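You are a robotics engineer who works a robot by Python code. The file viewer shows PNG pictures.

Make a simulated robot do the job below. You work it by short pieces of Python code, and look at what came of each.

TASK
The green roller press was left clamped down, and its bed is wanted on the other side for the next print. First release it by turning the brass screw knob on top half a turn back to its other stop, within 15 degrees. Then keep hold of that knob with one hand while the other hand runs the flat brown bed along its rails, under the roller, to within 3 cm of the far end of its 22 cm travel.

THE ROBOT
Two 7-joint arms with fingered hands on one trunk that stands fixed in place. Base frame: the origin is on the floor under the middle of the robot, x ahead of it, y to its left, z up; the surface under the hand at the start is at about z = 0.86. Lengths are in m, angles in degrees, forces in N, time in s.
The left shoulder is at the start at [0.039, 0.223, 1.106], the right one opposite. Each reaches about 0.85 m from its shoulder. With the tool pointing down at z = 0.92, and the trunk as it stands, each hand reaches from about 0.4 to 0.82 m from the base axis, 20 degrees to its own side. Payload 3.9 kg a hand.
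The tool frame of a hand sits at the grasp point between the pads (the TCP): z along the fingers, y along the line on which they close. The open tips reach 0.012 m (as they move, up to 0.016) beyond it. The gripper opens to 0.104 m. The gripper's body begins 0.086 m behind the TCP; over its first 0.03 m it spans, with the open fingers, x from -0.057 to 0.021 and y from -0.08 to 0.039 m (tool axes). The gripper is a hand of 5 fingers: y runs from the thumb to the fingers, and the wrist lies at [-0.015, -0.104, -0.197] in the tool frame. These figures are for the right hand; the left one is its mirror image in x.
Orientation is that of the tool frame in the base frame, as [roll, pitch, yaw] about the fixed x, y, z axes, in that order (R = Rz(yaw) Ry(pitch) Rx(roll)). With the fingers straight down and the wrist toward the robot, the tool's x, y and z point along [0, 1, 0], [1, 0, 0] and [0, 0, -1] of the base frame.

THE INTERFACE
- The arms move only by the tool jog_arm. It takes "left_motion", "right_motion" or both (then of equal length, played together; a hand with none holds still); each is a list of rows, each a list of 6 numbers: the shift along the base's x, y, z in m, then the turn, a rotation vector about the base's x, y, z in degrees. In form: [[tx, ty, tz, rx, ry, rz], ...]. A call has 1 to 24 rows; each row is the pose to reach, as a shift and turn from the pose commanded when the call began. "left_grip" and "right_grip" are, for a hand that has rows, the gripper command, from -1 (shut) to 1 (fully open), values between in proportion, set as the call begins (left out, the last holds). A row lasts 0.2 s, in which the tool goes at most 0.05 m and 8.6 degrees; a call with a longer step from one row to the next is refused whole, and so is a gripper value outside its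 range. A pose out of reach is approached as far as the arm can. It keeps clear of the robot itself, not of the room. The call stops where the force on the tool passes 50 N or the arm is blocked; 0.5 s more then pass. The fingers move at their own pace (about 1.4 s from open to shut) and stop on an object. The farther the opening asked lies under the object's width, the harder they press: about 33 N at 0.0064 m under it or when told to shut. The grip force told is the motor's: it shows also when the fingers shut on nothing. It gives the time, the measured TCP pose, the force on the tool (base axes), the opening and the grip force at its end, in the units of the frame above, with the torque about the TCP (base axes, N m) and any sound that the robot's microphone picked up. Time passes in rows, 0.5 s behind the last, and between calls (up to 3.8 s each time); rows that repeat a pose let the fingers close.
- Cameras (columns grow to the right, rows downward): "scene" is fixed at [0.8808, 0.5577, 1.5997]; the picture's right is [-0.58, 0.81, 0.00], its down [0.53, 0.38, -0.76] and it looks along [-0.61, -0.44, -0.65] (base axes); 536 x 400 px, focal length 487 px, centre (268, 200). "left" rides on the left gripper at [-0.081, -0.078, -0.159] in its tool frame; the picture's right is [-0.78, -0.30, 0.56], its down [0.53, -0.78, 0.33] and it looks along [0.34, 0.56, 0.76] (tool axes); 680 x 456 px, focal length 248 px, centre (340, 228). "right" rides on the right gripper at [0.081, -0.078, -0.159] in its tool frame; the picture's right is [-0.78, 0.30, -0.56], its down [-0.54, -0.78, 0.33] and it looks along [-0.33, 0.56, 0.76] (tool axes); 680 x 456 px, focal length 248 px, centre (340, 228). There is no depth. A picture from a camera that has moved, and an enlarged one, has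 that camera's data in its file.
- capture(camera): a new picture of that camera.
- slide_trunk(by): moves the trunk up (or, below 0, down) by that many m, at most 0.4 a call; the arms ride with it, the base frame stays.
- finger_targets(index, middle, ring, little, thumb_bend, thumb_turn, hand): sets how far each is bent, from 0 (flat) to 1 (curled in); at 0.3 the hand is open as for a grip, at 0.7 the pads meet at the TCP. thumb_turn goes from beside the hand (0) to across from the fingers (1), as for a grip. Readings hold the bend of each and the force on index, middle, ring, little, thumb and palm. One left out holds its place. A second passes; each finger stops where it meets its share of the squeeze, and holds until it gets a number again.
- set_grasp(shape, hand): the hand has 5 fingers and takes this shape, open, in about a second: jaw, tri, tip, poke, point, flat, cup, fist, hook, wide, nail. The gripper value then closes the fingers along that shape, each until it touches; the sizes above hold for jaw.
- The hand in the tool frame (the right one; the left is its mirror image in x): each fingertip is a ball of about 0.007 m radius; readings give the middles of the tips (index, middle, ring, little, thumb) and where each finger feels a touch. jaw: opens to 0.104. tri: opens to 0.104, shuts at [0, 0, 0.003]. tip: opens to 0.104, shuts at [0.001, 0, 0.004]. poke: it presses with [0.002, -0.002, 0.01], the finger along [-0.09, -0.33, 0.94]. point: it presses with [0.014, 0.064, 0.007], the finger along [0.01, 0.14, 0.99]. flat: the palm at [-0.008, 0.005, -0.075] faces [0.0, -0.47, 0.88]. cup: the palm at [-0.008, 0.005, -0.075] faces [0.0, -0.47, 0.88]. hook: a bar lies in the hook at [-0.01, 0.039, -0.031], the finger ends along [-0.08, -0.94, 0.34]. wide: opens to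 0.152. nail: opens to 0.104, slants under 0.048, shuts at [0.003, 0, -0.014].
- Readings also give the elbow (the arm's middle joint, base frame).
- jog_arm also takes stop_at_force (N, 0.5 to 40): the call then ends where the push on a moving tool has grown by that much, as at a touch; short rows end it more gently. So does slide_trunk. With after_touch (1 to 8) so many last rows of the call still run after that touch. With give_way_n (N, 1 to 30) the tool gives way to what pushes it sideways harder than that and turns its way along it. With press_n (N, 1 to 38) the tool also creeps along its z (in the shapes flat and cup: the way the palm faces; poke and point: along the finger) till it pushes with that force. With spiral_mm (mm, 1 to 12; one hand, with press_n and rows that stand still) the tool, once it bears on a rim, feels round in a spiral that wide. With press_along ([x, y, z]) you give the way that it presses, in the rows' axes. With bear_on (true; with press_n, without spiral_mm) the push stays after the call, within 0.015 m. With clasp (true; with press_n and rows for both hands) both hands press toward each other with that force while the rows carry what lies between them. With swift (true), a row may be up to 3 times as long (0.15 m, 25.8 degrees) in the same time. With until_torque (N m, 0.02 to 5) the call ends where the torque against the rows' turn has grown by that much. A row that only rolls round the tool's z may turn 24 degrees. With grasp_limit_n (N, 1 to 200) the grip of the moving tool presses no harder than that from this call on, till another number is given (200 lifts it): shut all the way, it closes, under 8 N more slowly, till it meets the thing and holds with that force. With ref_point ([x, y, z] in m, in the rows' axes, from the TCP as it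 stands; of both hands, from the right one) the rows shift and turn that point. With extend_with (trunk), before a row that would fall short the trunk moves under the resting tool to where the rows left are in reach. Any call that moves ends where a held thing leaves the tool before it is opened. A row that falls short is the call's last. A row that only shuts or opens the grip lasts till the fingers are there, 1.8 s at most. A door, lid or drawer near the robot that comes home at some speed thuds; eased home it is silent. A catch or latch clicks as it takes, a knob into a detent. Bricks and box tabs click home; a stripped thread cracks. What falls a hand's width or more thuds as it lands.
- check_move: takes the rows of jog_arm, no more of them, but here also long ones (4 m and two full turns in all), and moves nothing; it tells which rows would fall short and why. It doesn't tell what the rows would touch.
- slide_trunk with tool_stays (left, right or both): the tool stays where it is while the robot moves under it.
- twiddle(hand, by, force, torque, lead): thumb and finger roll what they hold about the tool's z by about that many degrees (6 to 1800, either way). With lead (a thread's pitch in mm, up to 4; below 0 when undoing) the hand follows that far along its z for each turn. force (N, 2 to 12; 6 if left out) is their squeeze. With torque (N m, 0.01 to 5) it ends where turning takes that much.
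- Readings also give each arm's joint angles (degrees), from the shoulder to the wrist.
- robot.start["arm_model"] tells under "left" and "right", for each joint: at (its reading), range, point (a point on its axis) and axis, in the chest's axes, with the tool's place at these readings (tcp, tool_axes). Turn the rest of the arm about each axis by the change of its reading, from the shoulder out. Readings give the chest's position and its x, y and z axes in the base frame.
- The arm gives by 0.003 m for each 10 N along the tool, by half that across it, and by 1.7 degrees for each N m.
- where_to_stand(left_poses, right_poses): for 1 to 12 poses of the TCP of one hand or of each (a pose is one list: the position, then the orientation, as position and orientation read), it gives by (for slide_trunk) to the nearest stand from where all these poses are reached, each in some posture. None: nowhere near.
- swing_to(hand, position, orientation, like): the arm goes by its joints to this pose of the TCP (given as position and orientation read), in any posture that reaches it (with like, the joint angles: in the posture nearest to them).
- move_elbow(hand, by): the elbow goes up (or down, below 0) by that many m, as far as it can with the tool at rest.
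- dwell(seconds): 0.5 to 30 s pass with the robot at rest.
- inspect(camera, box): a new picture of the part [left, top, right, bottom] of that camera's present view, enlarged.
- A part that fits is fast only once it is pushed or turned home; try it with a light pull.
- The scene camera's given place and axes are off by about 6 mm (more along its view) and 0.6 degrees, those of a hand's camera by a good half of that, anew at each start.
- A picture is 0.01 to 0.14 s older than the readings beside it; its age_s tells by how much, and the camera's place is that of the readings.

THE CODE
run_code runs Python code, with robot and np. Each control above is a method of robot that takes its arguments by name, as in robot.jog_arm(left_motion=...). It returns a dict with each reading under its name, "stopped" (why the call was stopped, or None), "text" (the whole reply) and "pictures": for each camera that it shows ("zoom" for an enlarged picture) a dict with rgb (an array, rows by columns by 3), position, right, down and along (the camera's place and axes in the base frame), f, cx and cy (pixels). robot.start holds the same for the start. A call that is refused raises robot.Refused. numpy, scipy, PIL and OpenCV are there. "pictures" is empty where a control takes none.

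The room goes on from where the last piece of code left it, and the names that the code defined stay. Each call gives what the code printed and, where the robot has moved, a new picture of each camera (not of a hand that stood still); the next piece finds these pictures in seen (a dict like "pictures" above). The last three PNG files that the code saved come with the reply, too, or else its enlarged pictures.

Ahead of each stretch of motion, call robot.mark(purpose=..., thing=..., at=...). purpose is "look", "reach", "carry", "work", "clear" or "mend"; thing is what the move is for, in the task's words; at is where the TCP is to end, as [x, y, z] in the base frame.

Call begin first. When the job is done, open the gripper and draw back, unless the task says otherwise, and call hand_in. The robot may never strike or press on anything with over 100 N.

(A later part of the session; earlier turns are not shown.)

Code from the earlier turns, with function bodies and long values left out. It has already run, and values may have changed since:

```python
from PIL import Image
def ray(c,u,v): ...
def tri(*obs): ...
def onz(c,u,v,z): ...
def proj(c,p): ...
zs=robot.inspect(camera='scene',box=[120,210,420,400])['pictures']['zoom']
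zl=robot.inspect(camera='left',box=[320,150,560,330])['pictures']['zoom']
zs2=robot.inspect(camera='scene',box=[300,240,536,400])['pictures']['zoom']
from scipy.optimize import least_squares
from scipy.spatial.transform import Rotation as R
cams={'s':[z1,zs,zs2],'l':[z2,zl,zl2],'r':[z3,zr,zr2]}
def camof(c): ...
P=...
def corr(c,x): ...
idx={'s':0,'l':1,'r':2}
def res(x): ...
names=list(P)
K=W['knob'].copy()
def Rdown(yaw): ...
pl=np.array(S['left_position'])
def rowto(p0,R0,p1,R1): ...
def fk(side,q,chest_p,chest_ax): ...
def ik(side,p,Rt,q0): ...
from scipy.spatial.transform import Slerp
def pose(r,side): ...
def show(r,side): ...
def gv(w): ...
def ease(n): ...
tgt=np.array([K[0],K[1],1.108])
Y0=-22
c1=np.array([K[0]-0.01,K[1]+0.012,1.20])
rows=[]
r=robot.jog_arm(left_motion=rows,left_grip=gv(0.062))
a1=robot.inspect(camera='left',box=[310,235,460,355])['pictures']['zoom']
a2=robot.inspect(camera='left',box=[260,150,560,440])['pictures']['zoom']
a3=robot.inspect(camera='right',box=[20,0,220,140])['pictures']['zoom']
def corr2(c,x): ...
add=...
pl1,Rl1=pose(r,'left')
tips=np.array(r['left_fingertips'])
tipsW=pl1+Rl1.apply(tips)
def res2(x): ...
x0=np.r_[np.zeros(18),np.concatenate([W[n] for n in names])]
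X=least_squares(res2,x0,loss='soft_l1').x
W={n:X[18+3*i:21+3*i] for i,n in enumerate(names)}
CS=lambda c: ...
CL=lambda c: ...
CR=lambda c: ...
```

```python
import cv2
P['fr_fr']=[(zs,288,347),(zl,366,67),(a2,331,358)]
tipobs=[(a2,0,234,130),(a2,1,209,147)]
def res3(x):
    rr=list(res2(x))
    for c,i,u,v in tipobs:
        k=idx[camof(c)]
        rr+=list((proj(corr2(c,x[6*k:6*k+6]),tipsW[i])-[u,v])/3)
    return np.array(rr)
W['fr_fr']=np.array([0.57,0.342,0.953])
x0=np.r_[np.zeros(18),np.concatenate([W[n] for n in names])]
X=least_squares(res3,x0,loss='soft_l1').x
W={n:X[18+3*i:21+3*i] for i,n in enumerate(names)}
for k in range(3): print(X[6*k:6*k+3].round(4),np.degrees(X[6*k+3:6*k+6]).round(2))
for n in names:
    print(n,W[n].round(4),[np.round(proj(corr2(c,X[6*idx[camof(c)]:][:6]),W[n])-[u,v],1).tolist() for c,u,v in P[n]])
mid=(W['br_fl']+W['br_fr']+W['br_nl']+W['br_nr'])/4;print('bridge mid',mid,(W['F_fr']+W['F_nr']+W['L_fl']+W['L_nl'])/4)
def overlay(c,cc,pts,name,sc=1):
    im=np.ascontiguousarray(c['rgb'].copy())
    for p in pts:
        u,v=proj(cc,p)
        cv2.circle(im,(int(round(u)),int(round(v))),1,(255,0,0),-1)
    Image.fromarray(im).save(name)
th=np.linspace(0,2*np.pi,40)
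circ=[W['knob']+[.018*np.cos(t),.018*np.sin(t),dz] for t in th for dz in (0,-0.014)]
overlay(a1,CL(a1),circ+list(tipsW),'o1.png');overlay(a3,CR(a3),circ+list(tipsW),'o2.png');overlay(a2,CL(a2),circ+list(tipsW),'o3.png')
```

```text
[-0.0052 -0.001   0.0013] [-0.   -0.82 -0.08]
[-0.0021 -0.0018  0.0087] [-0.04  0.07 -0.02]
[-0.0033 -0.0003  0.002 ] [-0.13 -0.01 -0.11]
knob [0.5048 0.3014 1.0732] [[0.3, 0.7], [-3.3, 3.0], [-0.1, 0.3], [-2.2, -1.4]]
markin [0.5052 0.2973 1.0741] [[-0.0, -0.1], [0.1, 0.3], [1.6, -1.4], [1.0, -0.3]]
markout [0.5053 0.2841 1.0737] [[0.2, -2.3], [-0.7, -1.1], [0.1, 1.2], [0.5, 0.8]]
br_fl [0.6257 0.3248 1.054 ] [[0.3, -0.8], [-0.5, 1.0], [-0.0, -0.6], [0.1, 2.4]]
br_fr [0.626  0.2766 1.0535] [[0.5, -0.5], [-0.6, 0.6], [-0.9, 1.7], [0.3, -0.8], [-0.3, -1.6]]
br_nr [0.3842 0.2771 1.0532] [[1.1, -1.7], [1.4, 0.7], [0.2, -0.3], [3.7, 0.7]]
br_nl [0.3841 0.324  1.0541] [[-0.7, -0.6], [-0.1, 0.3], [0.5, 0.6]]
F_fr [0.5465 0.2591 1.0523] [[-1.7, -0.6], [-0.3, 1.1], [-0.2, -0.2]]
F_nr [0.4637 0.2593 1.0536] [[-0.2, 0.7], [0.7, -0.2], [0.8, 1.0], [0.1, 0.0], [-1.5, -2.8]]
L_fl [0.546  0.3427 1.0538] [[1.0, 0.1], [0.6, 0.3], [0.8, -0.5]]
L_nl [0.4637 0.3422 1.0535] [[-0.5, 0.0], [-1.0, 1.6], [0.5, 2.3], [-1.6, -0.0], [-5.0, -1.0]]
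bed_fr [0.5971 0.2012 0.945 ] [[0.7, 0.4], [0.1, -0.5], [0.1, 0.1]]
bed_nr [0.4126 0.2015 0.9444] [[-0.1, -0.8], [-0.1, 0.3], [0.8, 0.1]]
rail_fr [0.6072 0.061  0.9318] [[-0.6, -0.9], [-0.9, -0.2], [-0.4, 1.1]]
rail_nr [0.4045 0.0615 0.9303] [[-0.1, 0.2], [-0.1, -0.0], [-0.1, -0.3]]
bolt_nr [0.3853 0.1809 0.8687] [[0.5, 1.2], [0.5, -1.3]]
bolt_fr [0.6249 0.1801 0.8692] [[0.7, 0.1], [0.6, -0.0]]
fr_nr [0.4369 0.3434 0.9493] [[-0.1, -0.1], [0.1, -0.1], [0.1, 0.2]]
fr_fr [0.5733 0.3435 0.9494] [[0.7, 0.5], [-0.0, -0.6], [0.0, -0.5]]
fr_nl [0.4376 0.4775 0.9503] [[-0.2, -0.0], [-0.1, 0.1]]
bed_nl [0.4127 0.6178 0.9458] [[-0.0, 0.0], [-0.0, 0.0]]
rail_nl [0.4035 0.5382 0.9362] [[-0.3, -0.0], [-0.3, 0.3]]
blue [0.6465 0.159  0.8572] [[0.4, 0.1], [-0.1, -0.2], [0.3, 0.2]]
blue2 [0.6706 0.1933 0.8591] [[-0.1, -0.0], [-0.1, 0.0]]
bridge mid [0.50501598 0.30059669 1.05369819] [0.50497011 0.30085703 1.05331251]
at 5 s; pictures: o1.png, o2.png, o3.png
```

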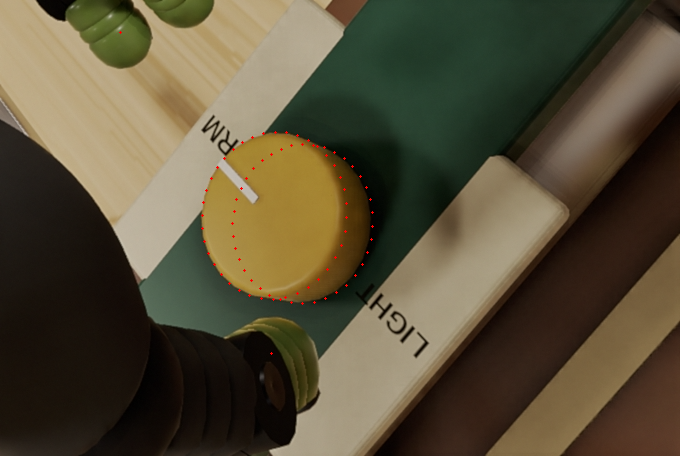

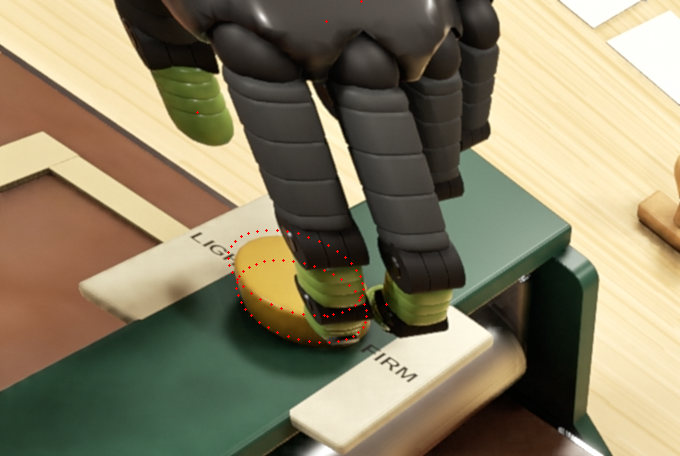

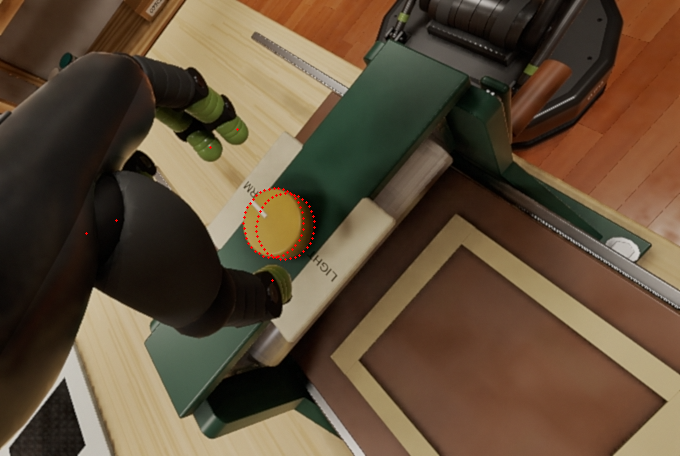

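```python
d=np.array([0.0048,0.0018,-0.0365])
rows=[list(d*[min(1,2*s),min(1,2*s),s])+[0,0,0] for s in (0.25,0.5,0.75,1.0)]
r=robot.jog_arm(left_motion=rows,stop_at_force=6)
show(r,'left')
if r['stopped'] is None:
    r=robot.jog_arm(left_motion=[[0]*6],left_grip=-1,grasp_limit_n=25)
    print(r['text'])
    b1=robot.inspect(camera='left',box=[270,190,420,310])['pictures']['zoom']
    b2=robot.inspect(camera='right',box=[40,30,210,160])['pictures']['zoom']
```

```text
stopped None t 7.8
  left_position [0.5045, 0.3014, 1.072]
  left_orientation [179.8, 0.1, -21.6]
  left_wrist_force [-0.4, 0.2, -0.5]
  left_moment [-0.04, -0.01, 0.01]
  left_width 0.061
  left_gripper_force 0.2
  left_shape tri
  left_bend [0.46, 0.46, 0.95, 0.96, 0.47, 1.0]
  left_finger forces [0.0, 0.0, 0.0, 0.1, 0.0, 0.0]
  left_fingertips [[-0.0089, 0.0377, 0.0049], [0.0093, 0.0375, 0.0038], [0.0251, -0.0068, -0.0548], [0.0355, -0.0077, -0.0605], [0.0005, -0.0376, 0.0026]]
  left_joint angles [-53.7, 136.9, 63.4, 58.5, 148.5, -102.1, -93.6]
  left_elbow [0.2587, 0.4349, 1.2265]
  chest position [0.0003, 0.0014, 1.108]
  chest axes [[0.9948, -0.0001, -0.102], [0.0, 1.0, -0.0014], [0.102, 0.0014, 0.9948]]
t: 10.0
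left_position: [0.5041, 0.3009, 1.0718]
left_orientation: [179.7, 0.1, -21.8]
left_wrist_force: [-1.5, -1.1, 0.8]
left_mean force: [-0.36, -0.33, 0.04]
left_moment: [-0.05, 0.02, 0.0]
left_width: 0.0245
left_gripper_force: 24.4
left_shape: tri
left_bend: [0.59, 0.6, 0.98, 0.99, 0.59, 1.0]
left_finger forces: [13.0, 11.9, 0.1, 0.1, 23.0, 0.0]
left_fingertips: [[-0.0093, 0.0211, 0.0043], [0.0108, 0.0205, 0.0039], [0.0253, -0.007, -0.0604], [0.0361, -0.0075, -0.0657], [0.0004, -0.0216, 0.0034]]
left_touch: [[-0.0075, 0.0171, 0.0033], [0.008, 0.0166, 0.0042], -, -, [0.0006, -0.0169, 0.0029]]
left_joint angles: [-53.8, 136.9, 63.4, 58.5, 148.6, -102.1, -93.6]
left_elbow: [0.2587, 0.4349, 1.2265]
right_position: [0.3691, 0.012, 1.242]
right_orientation: [-179.9, 0.1, 90.1]
right_wrist_force: [-0.6, -0.5, 0.1]
right_mean force: [-0.02, -0.03, 0.17]
right_moment: [0.0, -0.03, -0.03]
right_width: 0.1038
right_gripper_force: 0.1
right_shape: jaw
right_bend: [0.3, 0.3, 0.3, 0.3, 0.3, 0.97]
right_finger forces: [0.0, 0.0, 0.1, 0.0, 0.1, 0.1]
right_fingertips: [[0.0056, 0.0581, 0.0034], [-0.0107, 0.0592, 0.0041], [-0.028, 0.059, 0.0002], [-0.0426, 0.0568, -0.0192], [0.0001, -0.0588, 0.0023]]
right_joint angles: [147.4, 16.3, -84.4, 94.4, -75.2, 98.4, -100.2]
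right_elbow: [0.2334, -0.2963, 1.3526]
left joints allow a turn about the tool's z of: [20.0, -200.0]
trunk travel left (down, up): [-0.225, 0.166]
chest position: [0.0, 0.0014, 1.108]
chest axes: [[0.9948, 0.0, -0.1017], [-0.0001, 1.0, -0.0013], [0.1017, 0.0014, 0.9948]]
at 10 s; pictures: scene, left, 031_zoom.png, 032_zoom.png
```

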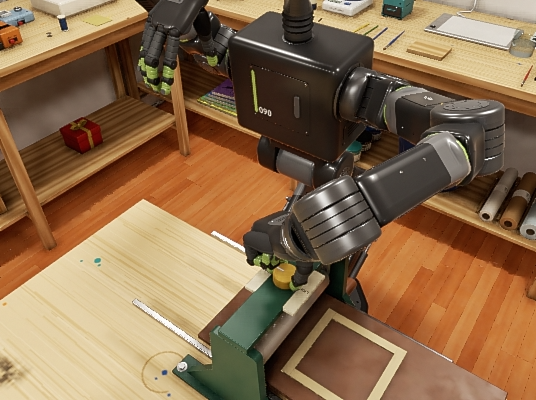

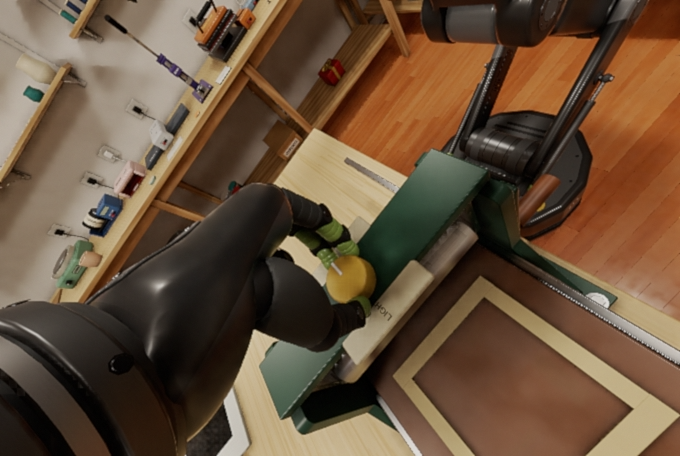

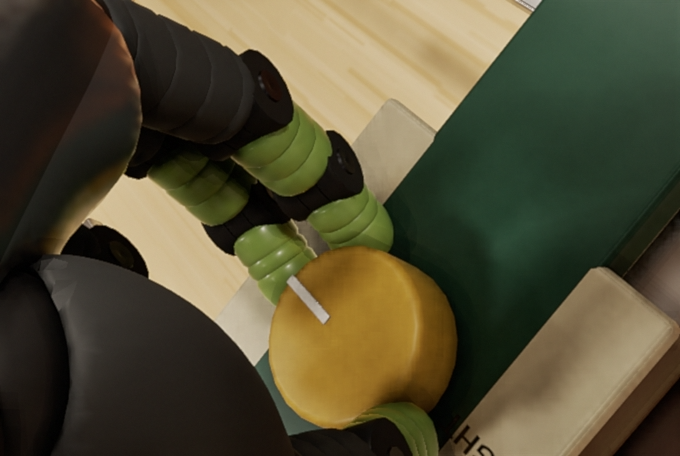

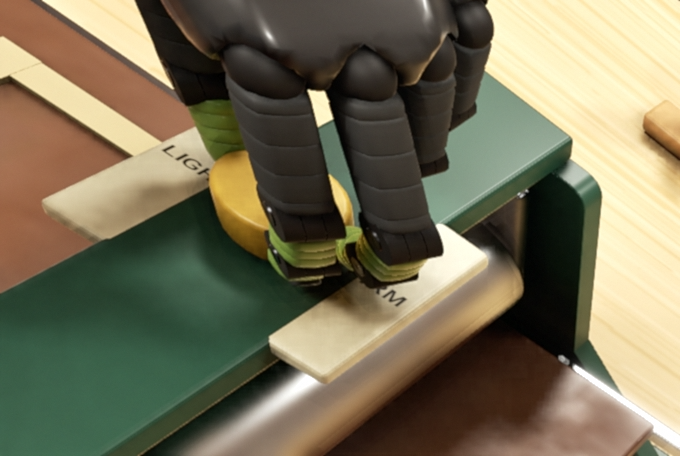

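```python
def circ3(r):
    t=np.array([x for x in r['left_touch'] if x is not None and not isinstance(x,str)],float)[:,:2]
    A=np.c_[2*t,np.ones(len(t))];s=np.linalg.lstsq(A,(t**2).sum(1),rcond=None)[0]
    return s[:2],np.sqrt(s[2]+s[0]**2+s[1]**2)
print(r['left_touch'])
c,rad=circ3(r);print(c,rad)
p,Rm=pose(r,'left');ref=Rm.apply([c[0],c[1],0]);ref[2]=0;print(ref,p+ref)
robot.mark(purpose='work',thing='brass screw knob',at=[0.504,0.301,1.072])
rows=[[0,0,0,0,0,a] for a in (3,7,12,18,24,31,38,45,52,60)]
r=robot.jog_arm(left_motion=rows,ref_point=list(ref),until_torque=0.5)
print(r['text'])
b3=robot.inspect(camera='left',box=[270,210,420,330])['pictures']['zoom']
```

```text
[[-0.0075, 0.0171, 0.0033], [0.008, 0.0166, 0.0042], None, None, [0.0006, -0.0169, 0.0029]]
[-0.00026585  0.00085858] 0.017779671936345814
[-0.00056568 -0.00069844  0.        ] [0.50353432 0.30020156 1.0718    ]
t: 12.5
left_position: [0.5045, 0.2994, 1.0733]
left_orientation: [179.8, 0.3, 37.9]
left_wrist_force: [-1.0, -1.8, -1.2]
left_moment: [-0.02, -0.03, -0.05]
left_width: 0.0232
left_gripper_force: 24.4
left_shape: tri
left_bend: [0.59, 0.6, 1.0, 1.0, 0.59, 1.0]
left_finger forces: [13.3, 11.6, 0.0, 0.0, 22.7, 0.0]
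left_fingertips: [[-0.0097, 0.0198, 0.0038], [0.0098, 0.0202, 0.004], [0.0244, -0.0041, -0.0648], [0.0368, -0.0063, -0.0707], [0.0004, -0.0216, 0.0034]]
left_touch: [[-0.0066, 0.0172, 0.0044], [0.0085, 0.0175, 0.0037], -, -, [0.001, -0.0176, 0.0032]]
left_joint angles: [-34.5, 121.6, 50.0, 89.6, 132.9, -62.7, -32.6]
left_elbow: [0.1687, 0.4941, 1.2379]
right_position: [0.369, 0.0117, 1.242]
right_orientation: [-179.8, 0.1, 90.0]
right_wrist_force: [0.7, -0.5, 0.1]
right_moment: [0.02, -0.03, -0.02]
right_width: 0.1038
right_gripper_force: 0.1
right_shape: jaw
right_bend: [0.3, 0.3, 0.3, 0.3, 0.3, 0.97]
right_finger forces: [0.0, 0.0, 0.0, 0.1, 0.0, 0.0]
right_fingertips: [[0.0056, 0.0581, 0.0034], [-0.0107, 0.0592, 0.0041], [-0.028, 0.059, 0.0002], [-0.0426, 0.0568, -0.0192], [0.0001, -0.0588, 0.0023]]
right_joint angles: [147.3, 16.2, -84.4, 94.3, -75.2, 98.4, -100.2]
right_elbow: [0.2334, -0.2963, 1.3526]
left joints allow a turn about the tool's z of: [80.0, -140.0]
trunk travel left (down, up): [-0.225, 0.166]
chest position: [-0.0003, 0.0012, 1.108]
chest axes: [[0.9948, -0.0002, -0.1014], [0.0001, 1.0, -0.0012], [0.1014, 0.0012, 0.9948]]
at 12 s; pictures: scene, left, 035_zoom.png
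```

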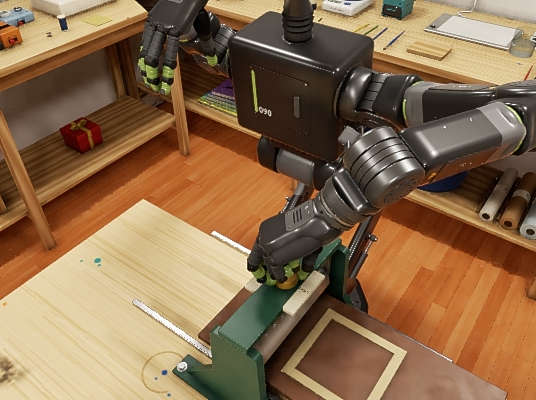

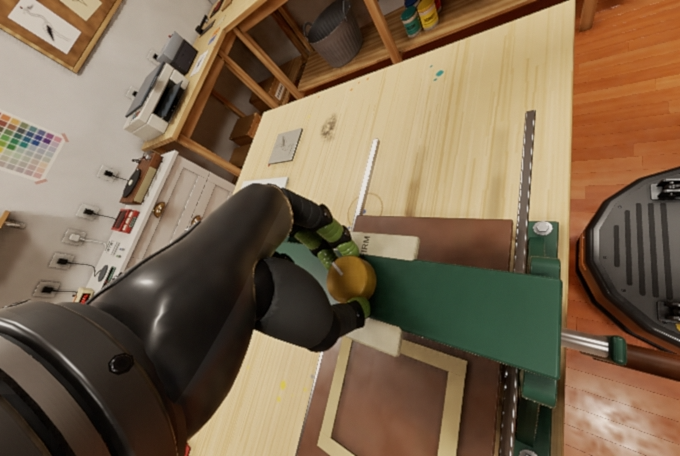

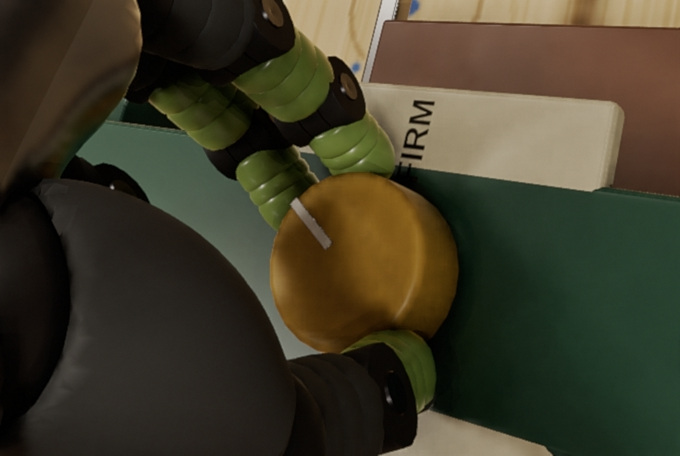

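```python
p,Rm=pose(r,'left');ref=Rm.apply([0.0,0.0005,0]);ref[2]=0
angs=[5,12,20,28,36,44,52,60,68,76,84,92,99,105,110,114,117,119,121,122.5,124]
rows=[[0,0,0,0,0,a] for a in angs]
r=robot.jog_arm(left_motion=rows,ref_point=list(ref),until_torque=0.2)
print(r['text'])
b4=robot.inspect(camera='left',box=[270,210,420,330])['pictures']['zoom']
b5=robot.inspect(camera='scene',box=[220,220,360,330])['pictures']['zoom']
```

```text
t: 17.0
left_position: [0.505, 0.2993, 1.0732]
left_orientation: [179.9, -0.1, 162.1]
left_wrist_force: [0.5, 1.1, 1.6]
left_moment: [0.04, 0.01, -0.05]
left_width: 0.0226
left_gripper_force: 25.2
left_shape: tri
left_bend: [0.6, 0.6, 1.0, 1.0, 0.59, 1.0]
left_finger forces: [14.7, 16.1, 0.1, 0.0, 24.7, 0.0]
left_fingertips: [[-0.0097, 0.0198, 0.0038], [0.0081, 0.0198, 0.0042], [0.0248, -0.0042, -0.0649], [0.0368, -0.0063, -0.0707], [0.0004, -0.0216, 0.0034]]
left_touch: [[-0.0084, 0.0158, 0.0048], [0.0059, 0.0168, 0.0042], -, -, [0.0011, -0.0176, 0.0029]]
left_joint angles: [-35.6, 144.2, 50.9, 96.3, 93.8, -98.6, 116.1]
left_elbow: [0.2307, 0.401, 1.3003]
right_position: [0.3704, 0.0116, 1.24]
right_orientation: [-179.8, 0.1, 90.0]
right_wrist_force: [-0.2, -0.5, 0.7]
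right_moment: [-0.01, -0.01, 0.02]
right_width: 0.1038
right_gripper_force: 0.1
right_shape: jaw
right_bend: [0.3, 0.3, 0.3, 0.3, 0.3, 0.97]
right_finger forces: [0.0, 0.0, 0.1, 0.0, 0.0, 0.0]
right_fingertips: [[0.0056, 0.0581, 0.0034], [-0.0107, 0.0592, 0.0041], [-0.028, 0.059, 0.0002], [-0.0426, 0.0568, -0.0192], [0.0001, -0.0588, 0.0023]]
right_joint angles: [147.3, 16.2, -84.5, 94.4, -75.2, 98.3, -100.1]
right_elbow: [0.237, -0.2957, 1.3571]
left joints allow a turn about the tool's z of: [200.0, -20.0]
trunk travel left (down, up): [-0.225, 0.166]
chest position: [-0.0002, 0.0013, 1.108]
chest axes: [[0.9948, 0.0001, -0.1016], [-0.0002, 1.0, -0.0013], [0.1016, 0.0013, 0.9948]]
at 17 s; pictures: scene, left, 038_zoom.png, 039_zoom.png
```

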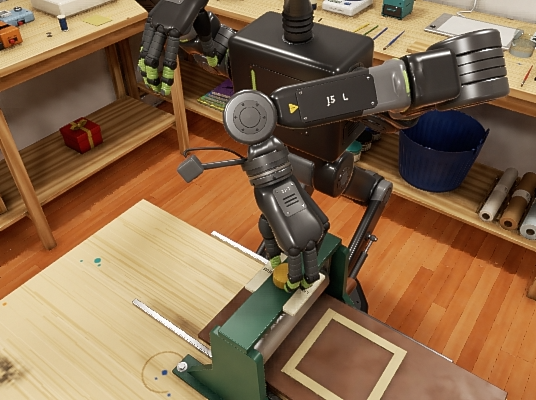

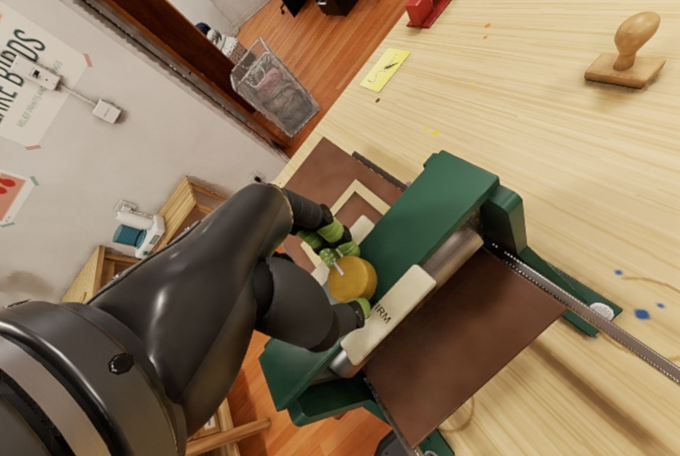

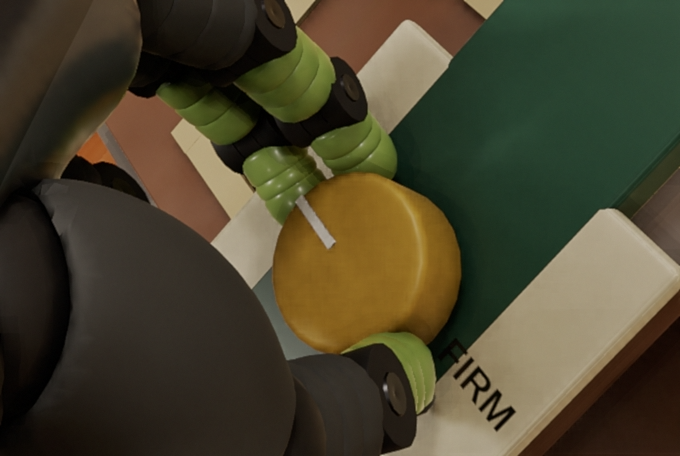

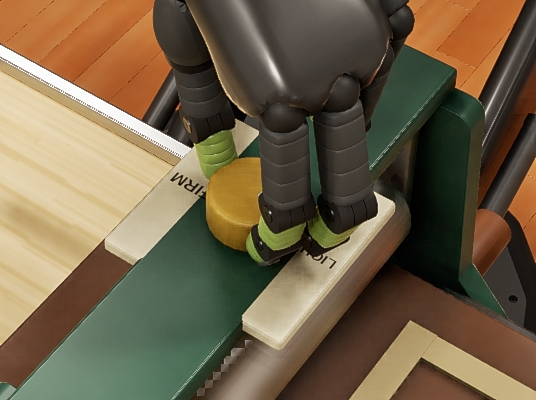

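```python
zt=1.0745
def ang(c,a,b):
    A=onz(c,*a,zt);B=onz(c,*b,zt);return A,B,np.degrees(np.arctan2(B[1]-A[1],B[0]-A[0]))
print('start',ang(CL(b1),(326,321),(290,279)))
print('mid',ang(CL(b3),(327,246),(294,201)))
print('end',ang(CL(b4),(332,246),(299,199)))
c1_=robot.inspect(camera='left',box=[350,230,610,456])['pictures']['zoom']
c2_=robot.inspect(camera='scene',box=[180,300,260,360])['pictures']['zoom']
c3_=robot.inspect(camera='right',box=[100,180,180,240])['pictures']['zoom']
print(proj(CL(c1_),W['bed_fr']),proj(CL(c1_),W['bed_nr']))
print(proj(CS(c2_),W['bed_fr']),proj(CS(c2_),W['bed_fr']-[0,0,0.01]))
print(proj(CR(c3_),W['bed_nr']),proj(CR(c3_),W['bed_nr']-[0,0,0.01]))
```

```text
start (array([0.506 , 0.298 , 1.0745]), array([0.5058, 0.2849, 1.0745]), np.float64(-90.87467677112122))
mid (array([0.5079, 0.2991, 1.0745]), array([0.5186, 0.2916, 1.0745]), np.float64(-35.027942312668905))
end (array([0.5059, 0.3036, 1.0745]), array([0.5064, 0.3169, 1.0745]), np.float64(87.84703721089979))
[513.06292988 162.33859286] [202.97345265 440.64453734]
[122.77092467 227.70821242] [127.08593887 252.10200876]
[360.23676879 340.0447627 ] [362.67747189 356.63108586]
at 17 s; pictures: 041_zoom.png, 042_zoom.png, 043_zoom.png
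```

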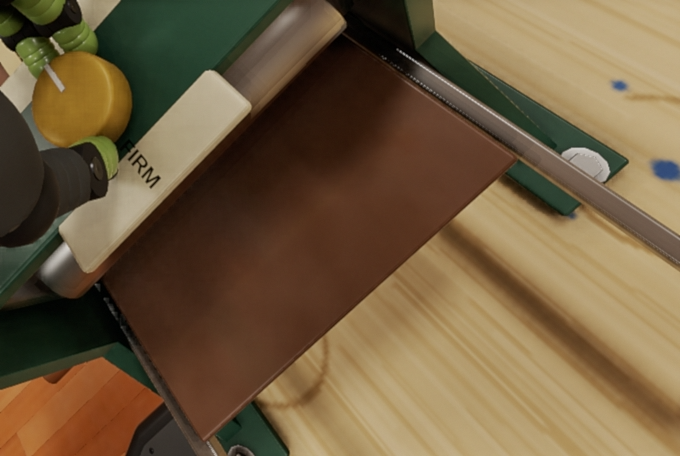

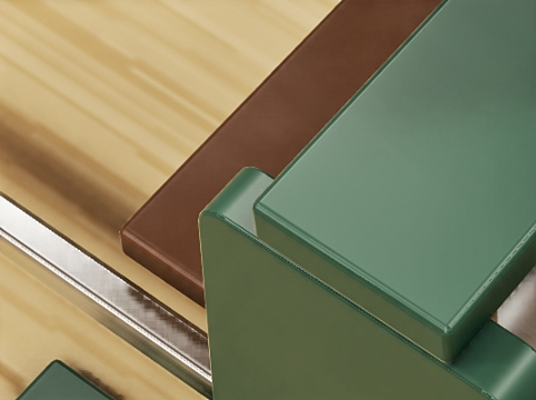

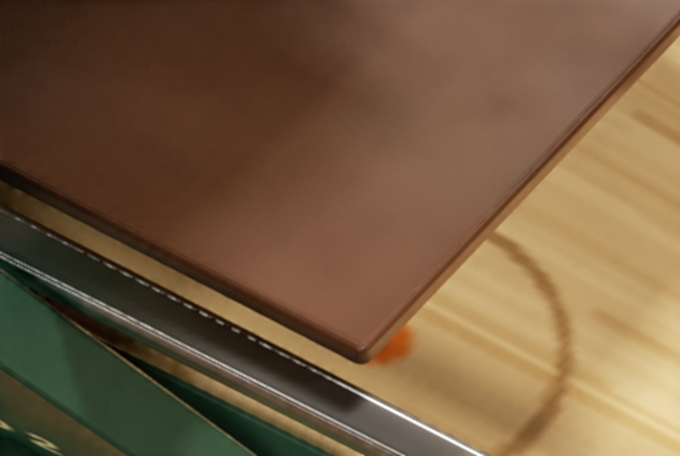

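```python
pr,Rr=pose(r,'right');Rt=R.from_euler('x',-90,degrees=True)
sl=Slerp([0,1],R.concatenate([Rr,Rt]))
B=[pr,np.array([0.50,0.02,1.14]),np.array([0.515,0.06,0.945]),np.array([0.515,0.172,0.941])]
N=21;ss=ease(N);rot=np.r_[ease(18),[1]*(N-18)]
rows=[]
box=np.array([[x,y,z] for x in(-0.058,0.024) for y in(-0.068,0.074) for z in(-0.129,0.011)])
for s,u in zip(ss,rot):
    p=(1-s)**3*B[0]+3*s*(1-s)**2*B[1]+3*s*s*(1-s)*B[2]+s**3*B[3]
    rows.append(rowto(pr,Rr,p,sl(min(u,1))))
    bw=p+sl(min(u,1)).apply(box)
    print(p.round(3),bw.min(0).round(3),bw.max(0).round(3))
ck=robot.check_move(right_motion=rows);print(ck['text'])
if 'every row is in reach' in ck['text']:
    robot.mark(purpose='reach',thing='flat brown bed',at=[0.515,0.224,0.941])
    r=robot.jog_arm(right_motion=rows,right_grip=gv(0.045))
    print(r['text'])
```

```text
[0.381 0.012 1.232] [ 0.31  -0.053  1.215] [0.461 0.039 1.364]
[0.393 0.013 1.221] [ 0.319 -0.062  1.198] [0.479 0.044 1.357]
[0.406 0.015 1.208] [ 0.329 -0.071  1.178] [0.499 0.049 1.348]
[0.419 0.017 1.192] [ 0.339 -0.081  1.154] [0.52  0.055 1.336]
[0.433 0.02  1.174] [ 0.349 -0.09   1.128] [0.539 0.061 1.32 ]
[0.446 0.024 1.155] [ 0.36  -0.098  1.1  ] [0.556 0.068 1.301]
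[0.458 0.028 1.134] [ 0.371 -0.105  1.071] [0.57  0.074 1.28 ]
[0.469 0.034 1.111] [ 0.381 -0.108  1.041] [0.581 0.081 1.255]
[0.479 0.041 1.088] [ 0.391 -0.108  1.012] [0.588 0.087 1.228]
[0.488 0.049 1.066] [ 0.401 -0.105  0.985] [0.591 0.093 1.199]
[0.495 0.058 1.044] [ 0.411 -0.099  0.96 ] [0.59  0.099 1.17 ]
[0.5   0.068 1.023] [ 0.42  -0.089  0.938] [0.586 0.105 1.14 ]
[0.505 0.079 1.004] [ 0.428 -0.076  0.919] [0.58  0.112 1.112]
[0.508 0.09  0.987] [ 0.436 -0.06   0.904] [0.572 0.119 1.086]
[0.511 0.103 0.973] [ 0.442 -0.042  0.892] [0.563 0.126 1.063]
[0.513 0.116 0.962] [ 0.448 -0.024  0.883] [0.554 0.134 1.043]
[0.514 0.128 0.954] [ 0.453 -0.006  0.877] [0.546 0.143 1.027]
[0.514 0.141 0.948] [0.456 0.012 0.874] [0.538 0.152 1.016]
[0.515 0.152 0.944] [0.457 0.023 0.87 ] [0.539 0.163 1.012]
[0.515 0.163 0.942] [0.457 0.034 0.868] [0.539 0.174 1.01 ]
[0.515 0.172 0.941] [0.457 0.043 0.867] [0.539 0.183 1.009]
every row is in reach
right fingertips at the last pose, as now bent (base frame): [[0.519, 0.173, 0.885], [0.502, 0.174, 0.884], [0.485, 0.17, 0.884], [0.47, 0.151, 0.886], [0.513, 0.173, 1.002]]
t: 21.7
left_position: [0.5046, 0.2993, 1.0732]
left_orientation: [-180.0, -0.1, 162.1]
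left_wrist_force: [-0.7, 1.8, 1.5]
left_moment: [0.04, 0.02, -0.02]
left_width: 0.0226
left_gripper_force: 24.6
left_shape: tri
left_bend: [0.59, 0.6, 1.0, 1.0, 0.59, 1.0]
left_finger forces: [15.8, 13.4, 0.0, 0.1, 23.7, 0.1]
left_fingertips: [[-0.0097, 0.0198, 0.0038], [0.0081, 0.0198, 0.0042], [0.0248, -0.0042, -0.0649], [0.0368, -0.0063, -0.0707], [-0.0014, -0.0213, 0.0028]]
left_touch: [[-0.0083, 0.0162, 0.0045], [0.0063, 0.0168, 0.0038], -, -, [0.0006, -0.0177, 0.0031]]
left_joint angles: [-35.6, 144.2, 50.8, 96.5, 93.9, -98.6, 116.2]
left_elbow: [0.2311, 0.4022, 1.3025]
right_position: [0.5138, 0.1731, 0.9417]
right_orientation: [-90.3, -0.1, -0.2]
right_wrist_force: [0.1, 0.2, -0.2]
right_moment: [0.0, 0.0, 0.0]
right_width: 0.0456
right_gripper_force: 0.0
right_shape: jaw
right_bend: [0.53, 0.52, 0.53, 0.52, 0.52, 1.0]
right_finger forces: [0.0, 0.0, 0.0, 0.0, 0.0, 0.0]
right_fingertips: [[0.0061, 0.0299, 0.0039], [-0.0112, 0.0303, 0.0041], [-0.0262, 0.0299, 0.0002], [-0.0432, 0.0324, -0.0124], [0.0, -0.0308, 0.0031]]
right_joint angles: [90.7, 16.0, -93.2, 82.3, -63.9, 38.4, -39.3]
right_elbow: [0.3596, -0.2955, 1.0783]
right joints allow a turn about the tool's z of: [90.0, -20.0]
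trunk travel left (down, up): [-0.225, 0.166]
chest position: [0.0008, 0.0007, 1.1096]
chest axes: [[0.9948, -0.0002, -0.1014], [0.0, 1.0, -0.0016], [0.1014, 0.0016, 0.9948]]
heard: click
at 22 s; pictures: scene, right
```

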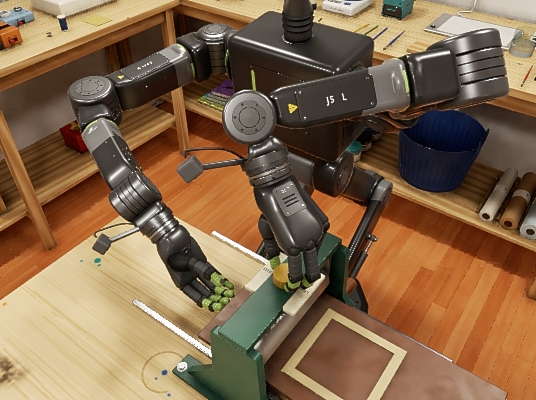

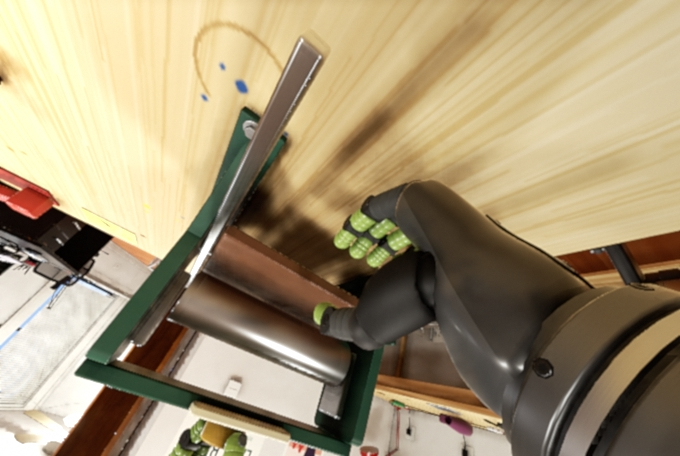

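```python
d1=robot.inspect(camera='left',box=[270,210,420,330])['pictures']['zoom']
d2=robot.inspect(camera='right',box=[170,180,440,400])['pictures']['zoom']
edge=[[x,0.2015,z] for x in np.linspace(0.4126,0.597,12) for z in (0.946,0.934)]
overlay(d2,CR(d2),edge,'o2.png')
Image.fromarray(d1['rgb']).save('o1.png')
Image.fromarray(d2['rgb'][::-1,::-1]).save('o3.png')
```

```text
at 22 s; pictures: o2.png, o1.png, o3.png
```

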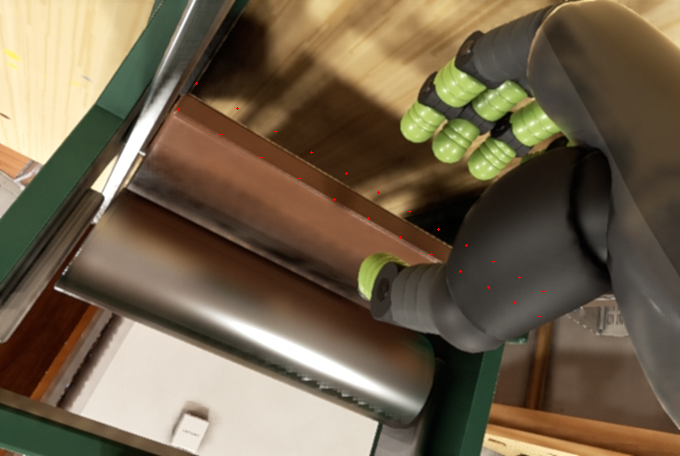

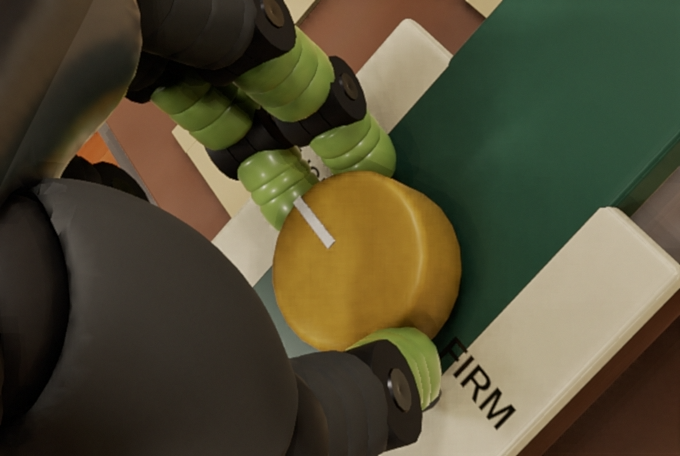

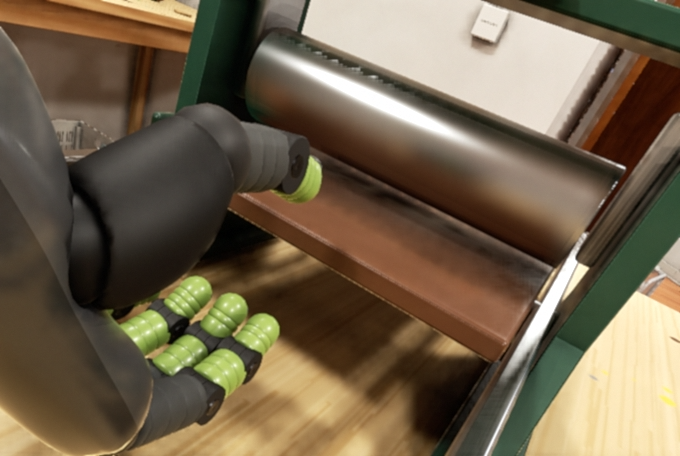

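```python
print('knob',ang(CL(d1),(332,245),(297,200)))
rows=[[0,y,0.0005,0,0,0] for y in (0.013,0.026,0.039,0.052)]
r=robot.jog_arm(right_motion=rows,stop_at_force=6)
show(r,'right')
if r['stopped'] is None:
    r=robot.jog_arm(right_motion=[[0]*6],right_grip=-1,grasp_limit_n=25)
    print(r['text'])
    e1=robot.inspect(camera='left',box=[300,200,620,456])['pictures']['zoom']
```

```text
knob (array([0.506 , 0.3034, 1.0745]), array([0.5059, 0.3168, 1.0745]), np.float64(90.42757250683336))
stopped None t 25.2
  right_position [0.5133, 0.2237, 0.9419]
  right_orientation [-90.3, -0.2, -0.2]
  right_wrist_force [0.7, 0.2, 0.0]
  right_moment [0.02, 0.01, -0.01]
  right_width 0.0456
  right_gripper_force 0.0
  right_shape jaw
  right_bend [0.53, 0.52, 0.53, 0.52, 0.52, 1.0]
  right_finger forces [0.0, 0.1, 0.1, 0.0, 0.1, 0.1]
  right_fingertips [[0.0061, 0.0299, 0.0039], [-0.0112, 0.0303, 0.0041], [-0.0262, 0.0299, 0.0002], [-0.0432, 0.0324, -0.0124], [0.0, -0.0308, 0.0031]]
  right_joint angles [91.8, 7.5, -94.4, 75.5, -63.9, 37.0, -37.3]
  right_elbow [0.3665, -0.2448, 1.0821]
  chest position [0.0012, 0.0009, 1.1091]
  chest axes [[0.9948, -0.0001, -0.1022], [-0.0001, 1.0, -0.0017], [0.1022, 0.0017, 0.9948]]
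t: 27.5
left_position: [0.5048, 0.2993, 1.0729]
left_orientation: [-180.0, -0.1, 162.2]
left_wrist_force: [-1.7, 2.2, 0.6]
left_mean force: [-0.76, 2.57, 0.56]
left_moment: [0.02, 0.02, -0.02]
left_width: 0.0238
left_gripper_force: 24.6
left_shape: tri
left_bend: [0.6, 0.6, 1.0, 1.0, 0.58, 1.0]
left_finger forces: [15.6, 14.3, 0.0, 0.0, 24.3, 0.0]
left_fingertips: [[-0.0097, 0.0198, 0.0038], [0.0087, 0.0199, 0.0045], [0.0248, -0.0042, -0.0649], [0.0368, -0.0063, -0.0707], [-0.0014, -0.0213, 0.0028]]
left_touch: [[-0.0081, 0.0163, 0.0044], [0.0075, 0.0162, 0.0048], -, -, [0.0002, -0.0173, 0.0023]]
left_joint angles: [-35.5, 144.2, 50.9, 96.6, 94.0, -98.7, 116.3]
left_elbow: [0.2311, 0.4022, 1.3025]
right_position: [0.5135, 0.224, 0.942]
right_orientation: [-90.3, -0.4, 0.0]
right_wrist_force: [-0.5, -1.1, -1.2]
right_mean force: [-0.11, -0.2, -0.11]
right_moment: [0.0, -0.23, 0.06]
right_width: 0.0055
right_gripper_force: 24.8
right_shape: jaw
right_bend: [0.69, 0.68, 0.68, 0.7, 0.68, 1.0]
right_finger forces: [10.7, 5.3, 3.5, 3.1, 19.7, 0.0]
right_fingertips: [[0.0061, 0.0095, 0.004], [-0.011, 0.0103, 0.004], [-0.0286, 0.0095, -0.0003], [-0.0428, 0.0089, -0.0121], [-0.0005, -0.0096, 0.0038]]
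right_touch: [[0.0063, 0.0058, 0.0033], [-0.0108, 0.005, 0.0032], [-0.0281, 0.0053, -0.0001], [-0.0436, 0.0051, -0.0116], [-0.0005, -0.0045, 0.0035]]
right_joint angles: [91.8, 7.5, -94.4, 75.5, -64.0, 36.9, -37.4]
right_elbow: [0.3665, -0.2448, 1.0821]
right joints allow a turn about the tool's z of: [70.0, -20.0]
trunk travel left (down, up): [-0.225, 0.166]
chest position: [0.0013, 0.0011, 1.1091]
chest axes: [[0.9948, -0.0002, -0.1023], [0.0, 1.0, -0.0019], [0.1023, 0.0019, 0.9947]]
at 28 s; pictures: scene, right, 051_zoom.png
```

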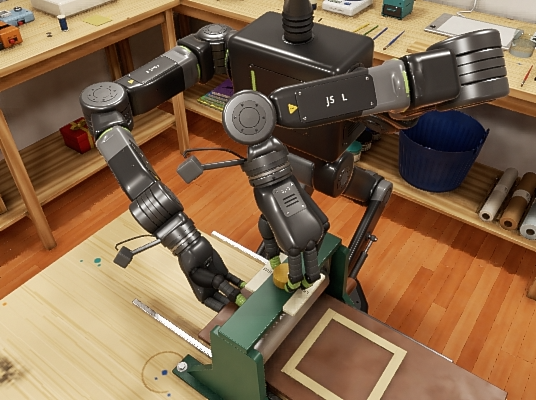

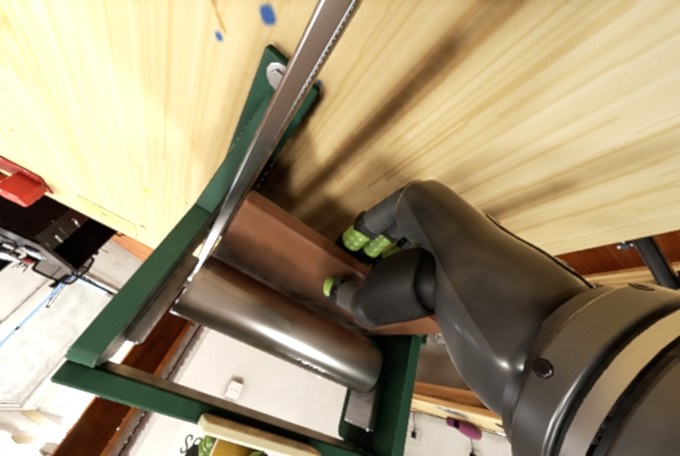

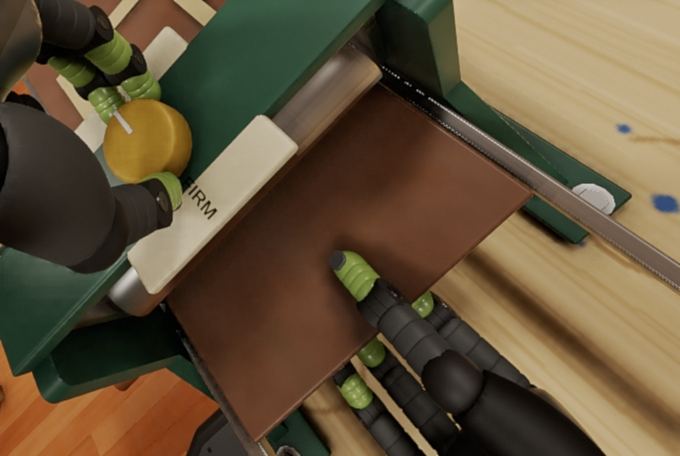

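```python
robot.mark(purpose='work',thing='flat brown bed',at=[0.5135,0.012,0.942])
rows=[[0,-0.212*s,0,0,0,0] for s in np.arange(1,13)/12]
r=robot.jog_arm(right_motion=rows,stop_at_force=20)
print(r['text'])
f1=robot.inspect(camera='left',box=[270,150,680,456])['pictures']['zoom']
f2=robot.inspect(camera='scene',box=[100,200,420,400])['pictures']['zoom']
```

```text
t: 28.9
left_position: [0.5047, 0.2991, 1.0728]
left_orientation: [-180.0, -0.2, 162.2]
left_wrist_force: [-0.7, 3.3, 0.1]
left_moment: [0.06, 0.02, -0.03]
left_width: 0.0247
left_gripper_force: 24.9
left_shape: tri
left_bend: [0.6, 0.6, 1.0, 1.0, 0.58, 1.0]
left_finger forces: [16.1, 14.4, 0.1, 0.0, 23.0, 0.1]
left_fingertips: [[-0.0097, 0.0198, 0.0038], [0.0087, 0.0199, 0.0045], [0.0248, -0.0042, -0.0649], [0.0368, -0.0063, -0.0707], [-0.0014, -0.0213, 0.0028]]
left_touch: [[-0.0074, 0.0152, 0.0045], [0.0074, 0.0171, 0.0035], -, -, [0.0006, -0.018, 0.0023]]
left_joint angles: [-35.5, 144.5, 50.9, 96.6, 94.1, -98.8, 116.5]
left_elbow: [0.2288, 0.4004, 1.3081]
right_position: [0.5133, 0.2228, 0.9437]
right_orientation: [-90.0, -0.9, 0.0]
right_wrist_force: [1.2, 4.6, 0.0]
right_moment: [-0.01, -0.22, 0.02]
right_width: 0.0038
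right_gripper_force: 24.6
right_shape: jaw
right_bend: [0.68, 0.68, 0.68, 0.7, 0.68, 1.0]
right_finger forces: [12.3, 6.1, 4.2, 3.4, 22.0, 0.0]
right_fingertips: [[0.0091, 0.0089, 0.0043], [-0.0099, 0.0105, 0.0044], [-0.0284, 0.0089, 0.0013], [-0.0415, 0.0092, -0.0117], [0.0005, -0.0094, 0.0036]]
right_touch: [[0.0089, 0.0049, 0.0033], [-0.0098, 0.0053, 0.0035], [-0.0265, 0.0049, 0.001], [-0.0421, 0.0039, -0.0116], [0.0009, -0.0055, 0.0028]]
right_joint angles: [91.6, 8.2, -94.2, 76.5, -64.5, 36.5, -37.6]
right_elbow: [0.3638, -0.2509, 1.0788]
right joints allow a turn about the tool's z of: [70.0, -20.0]
trunk travel left (down, up): [-0.225, 0.167]
chest position: [0.0014, 0.0039, 1.109]
chest axes: [[0.9947, -0.0007, -0.1025], [0.0003, 1.0, -0.0034], [0.1025, 0.0034, 0.9947]]
stopped in row 2 (right hand): the force on the tool changed by as much as was asked; the commanded pose now lies on the row's line, as far along as the tool got
at 29 s; pictures: scene, right, 054_zoom.png, 055_zoom.png
```

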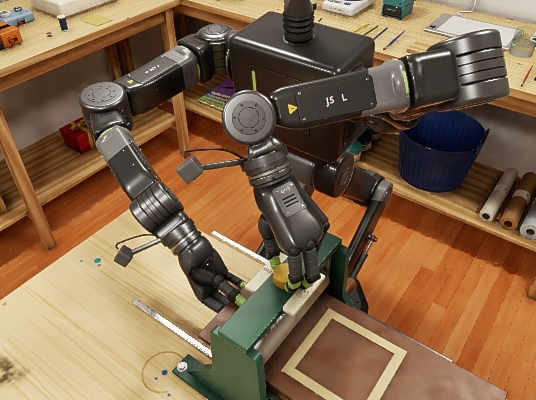

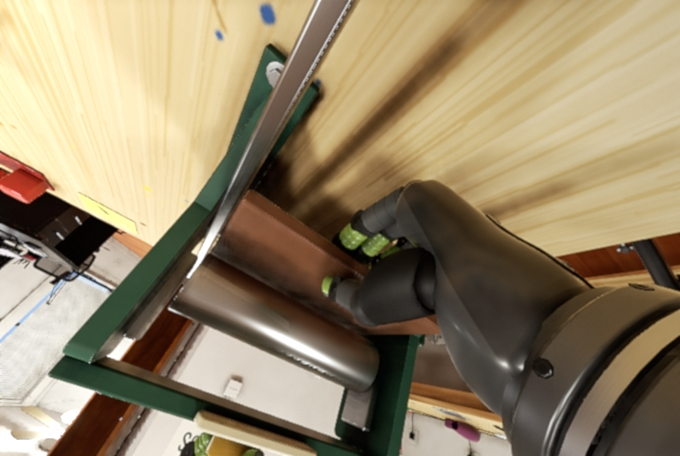

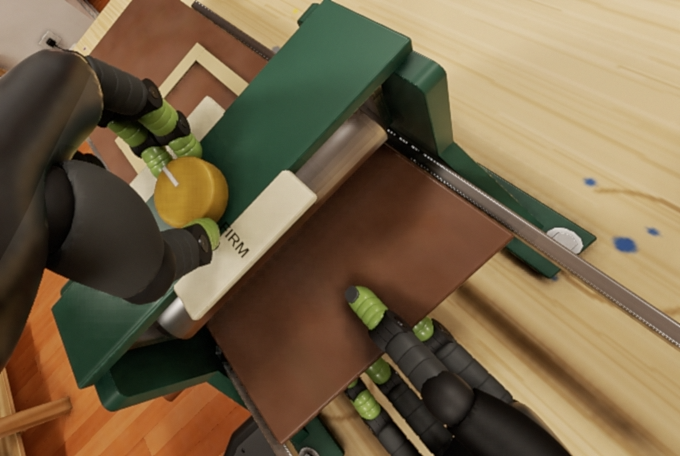

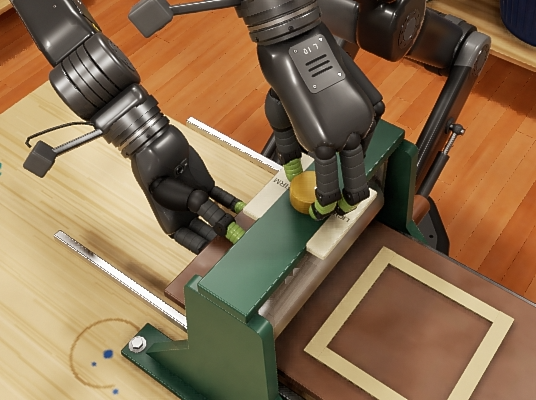

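```python
g1=robot.inspect(camera='scene',box=[300,240,536,400])['pictures']['zoom']
def gray(c): return cv2.cvtColor(c['rgb'],cv2.COLOR_RGB2GRAY).astype(np.float32)
def shift(a,b,box):
    x0,y0,x1,y1=box
    A=gray(a)[y0:y1,x0:x1];Bm=gray(b)[y0:y1,x0:x1]
    wm=np.eye(2,3,dtype=np.float32)
    cc,wm=cv2.findTransformECC(A,Bm,wm,cv2.MOTION_TRANSLATION)
    return wm[:,2],cc
print('frame corner',shift(zs2,g1,(190,260,270,340)))
print('rail end',shift(zs2,g1,(330,295,365,325)))
print('px per cm',proj(CS(g1),W['fr_nl']-[0,0.01,0])-proj(CS(g1),W['fr_nl']))
g2=robot.inspect(camera='right',box=[130,190,290,340])['pictures']['zoom']
g3=robot.inspect(camera='scene',box=[300,230,400,330])['pictures']['zoom']
g4=robot.inspect(camera='right',box=[40,230,440,456])['pictures']['zoom']
Image.fromarray(g2['rgb'][::-1,::-1]).save('o1.png');Image.fromarray(g3['rgb']).save('o2.png');Image.fromarray(g4['rgb'][::-1,::-1]).save('o3.png')
```

```text
frame corner (array([-0.00158867, -0.00715115], dtype=float32), 0.9997263566257705)
rail end (array([ 0.02910327, -0.03828275], dtype=float32), 0.9957663389990827)
px per cm [-14.10612588  -7.88212392]
at 29 s; pictures: o1.png, o2.png, o3.png
```

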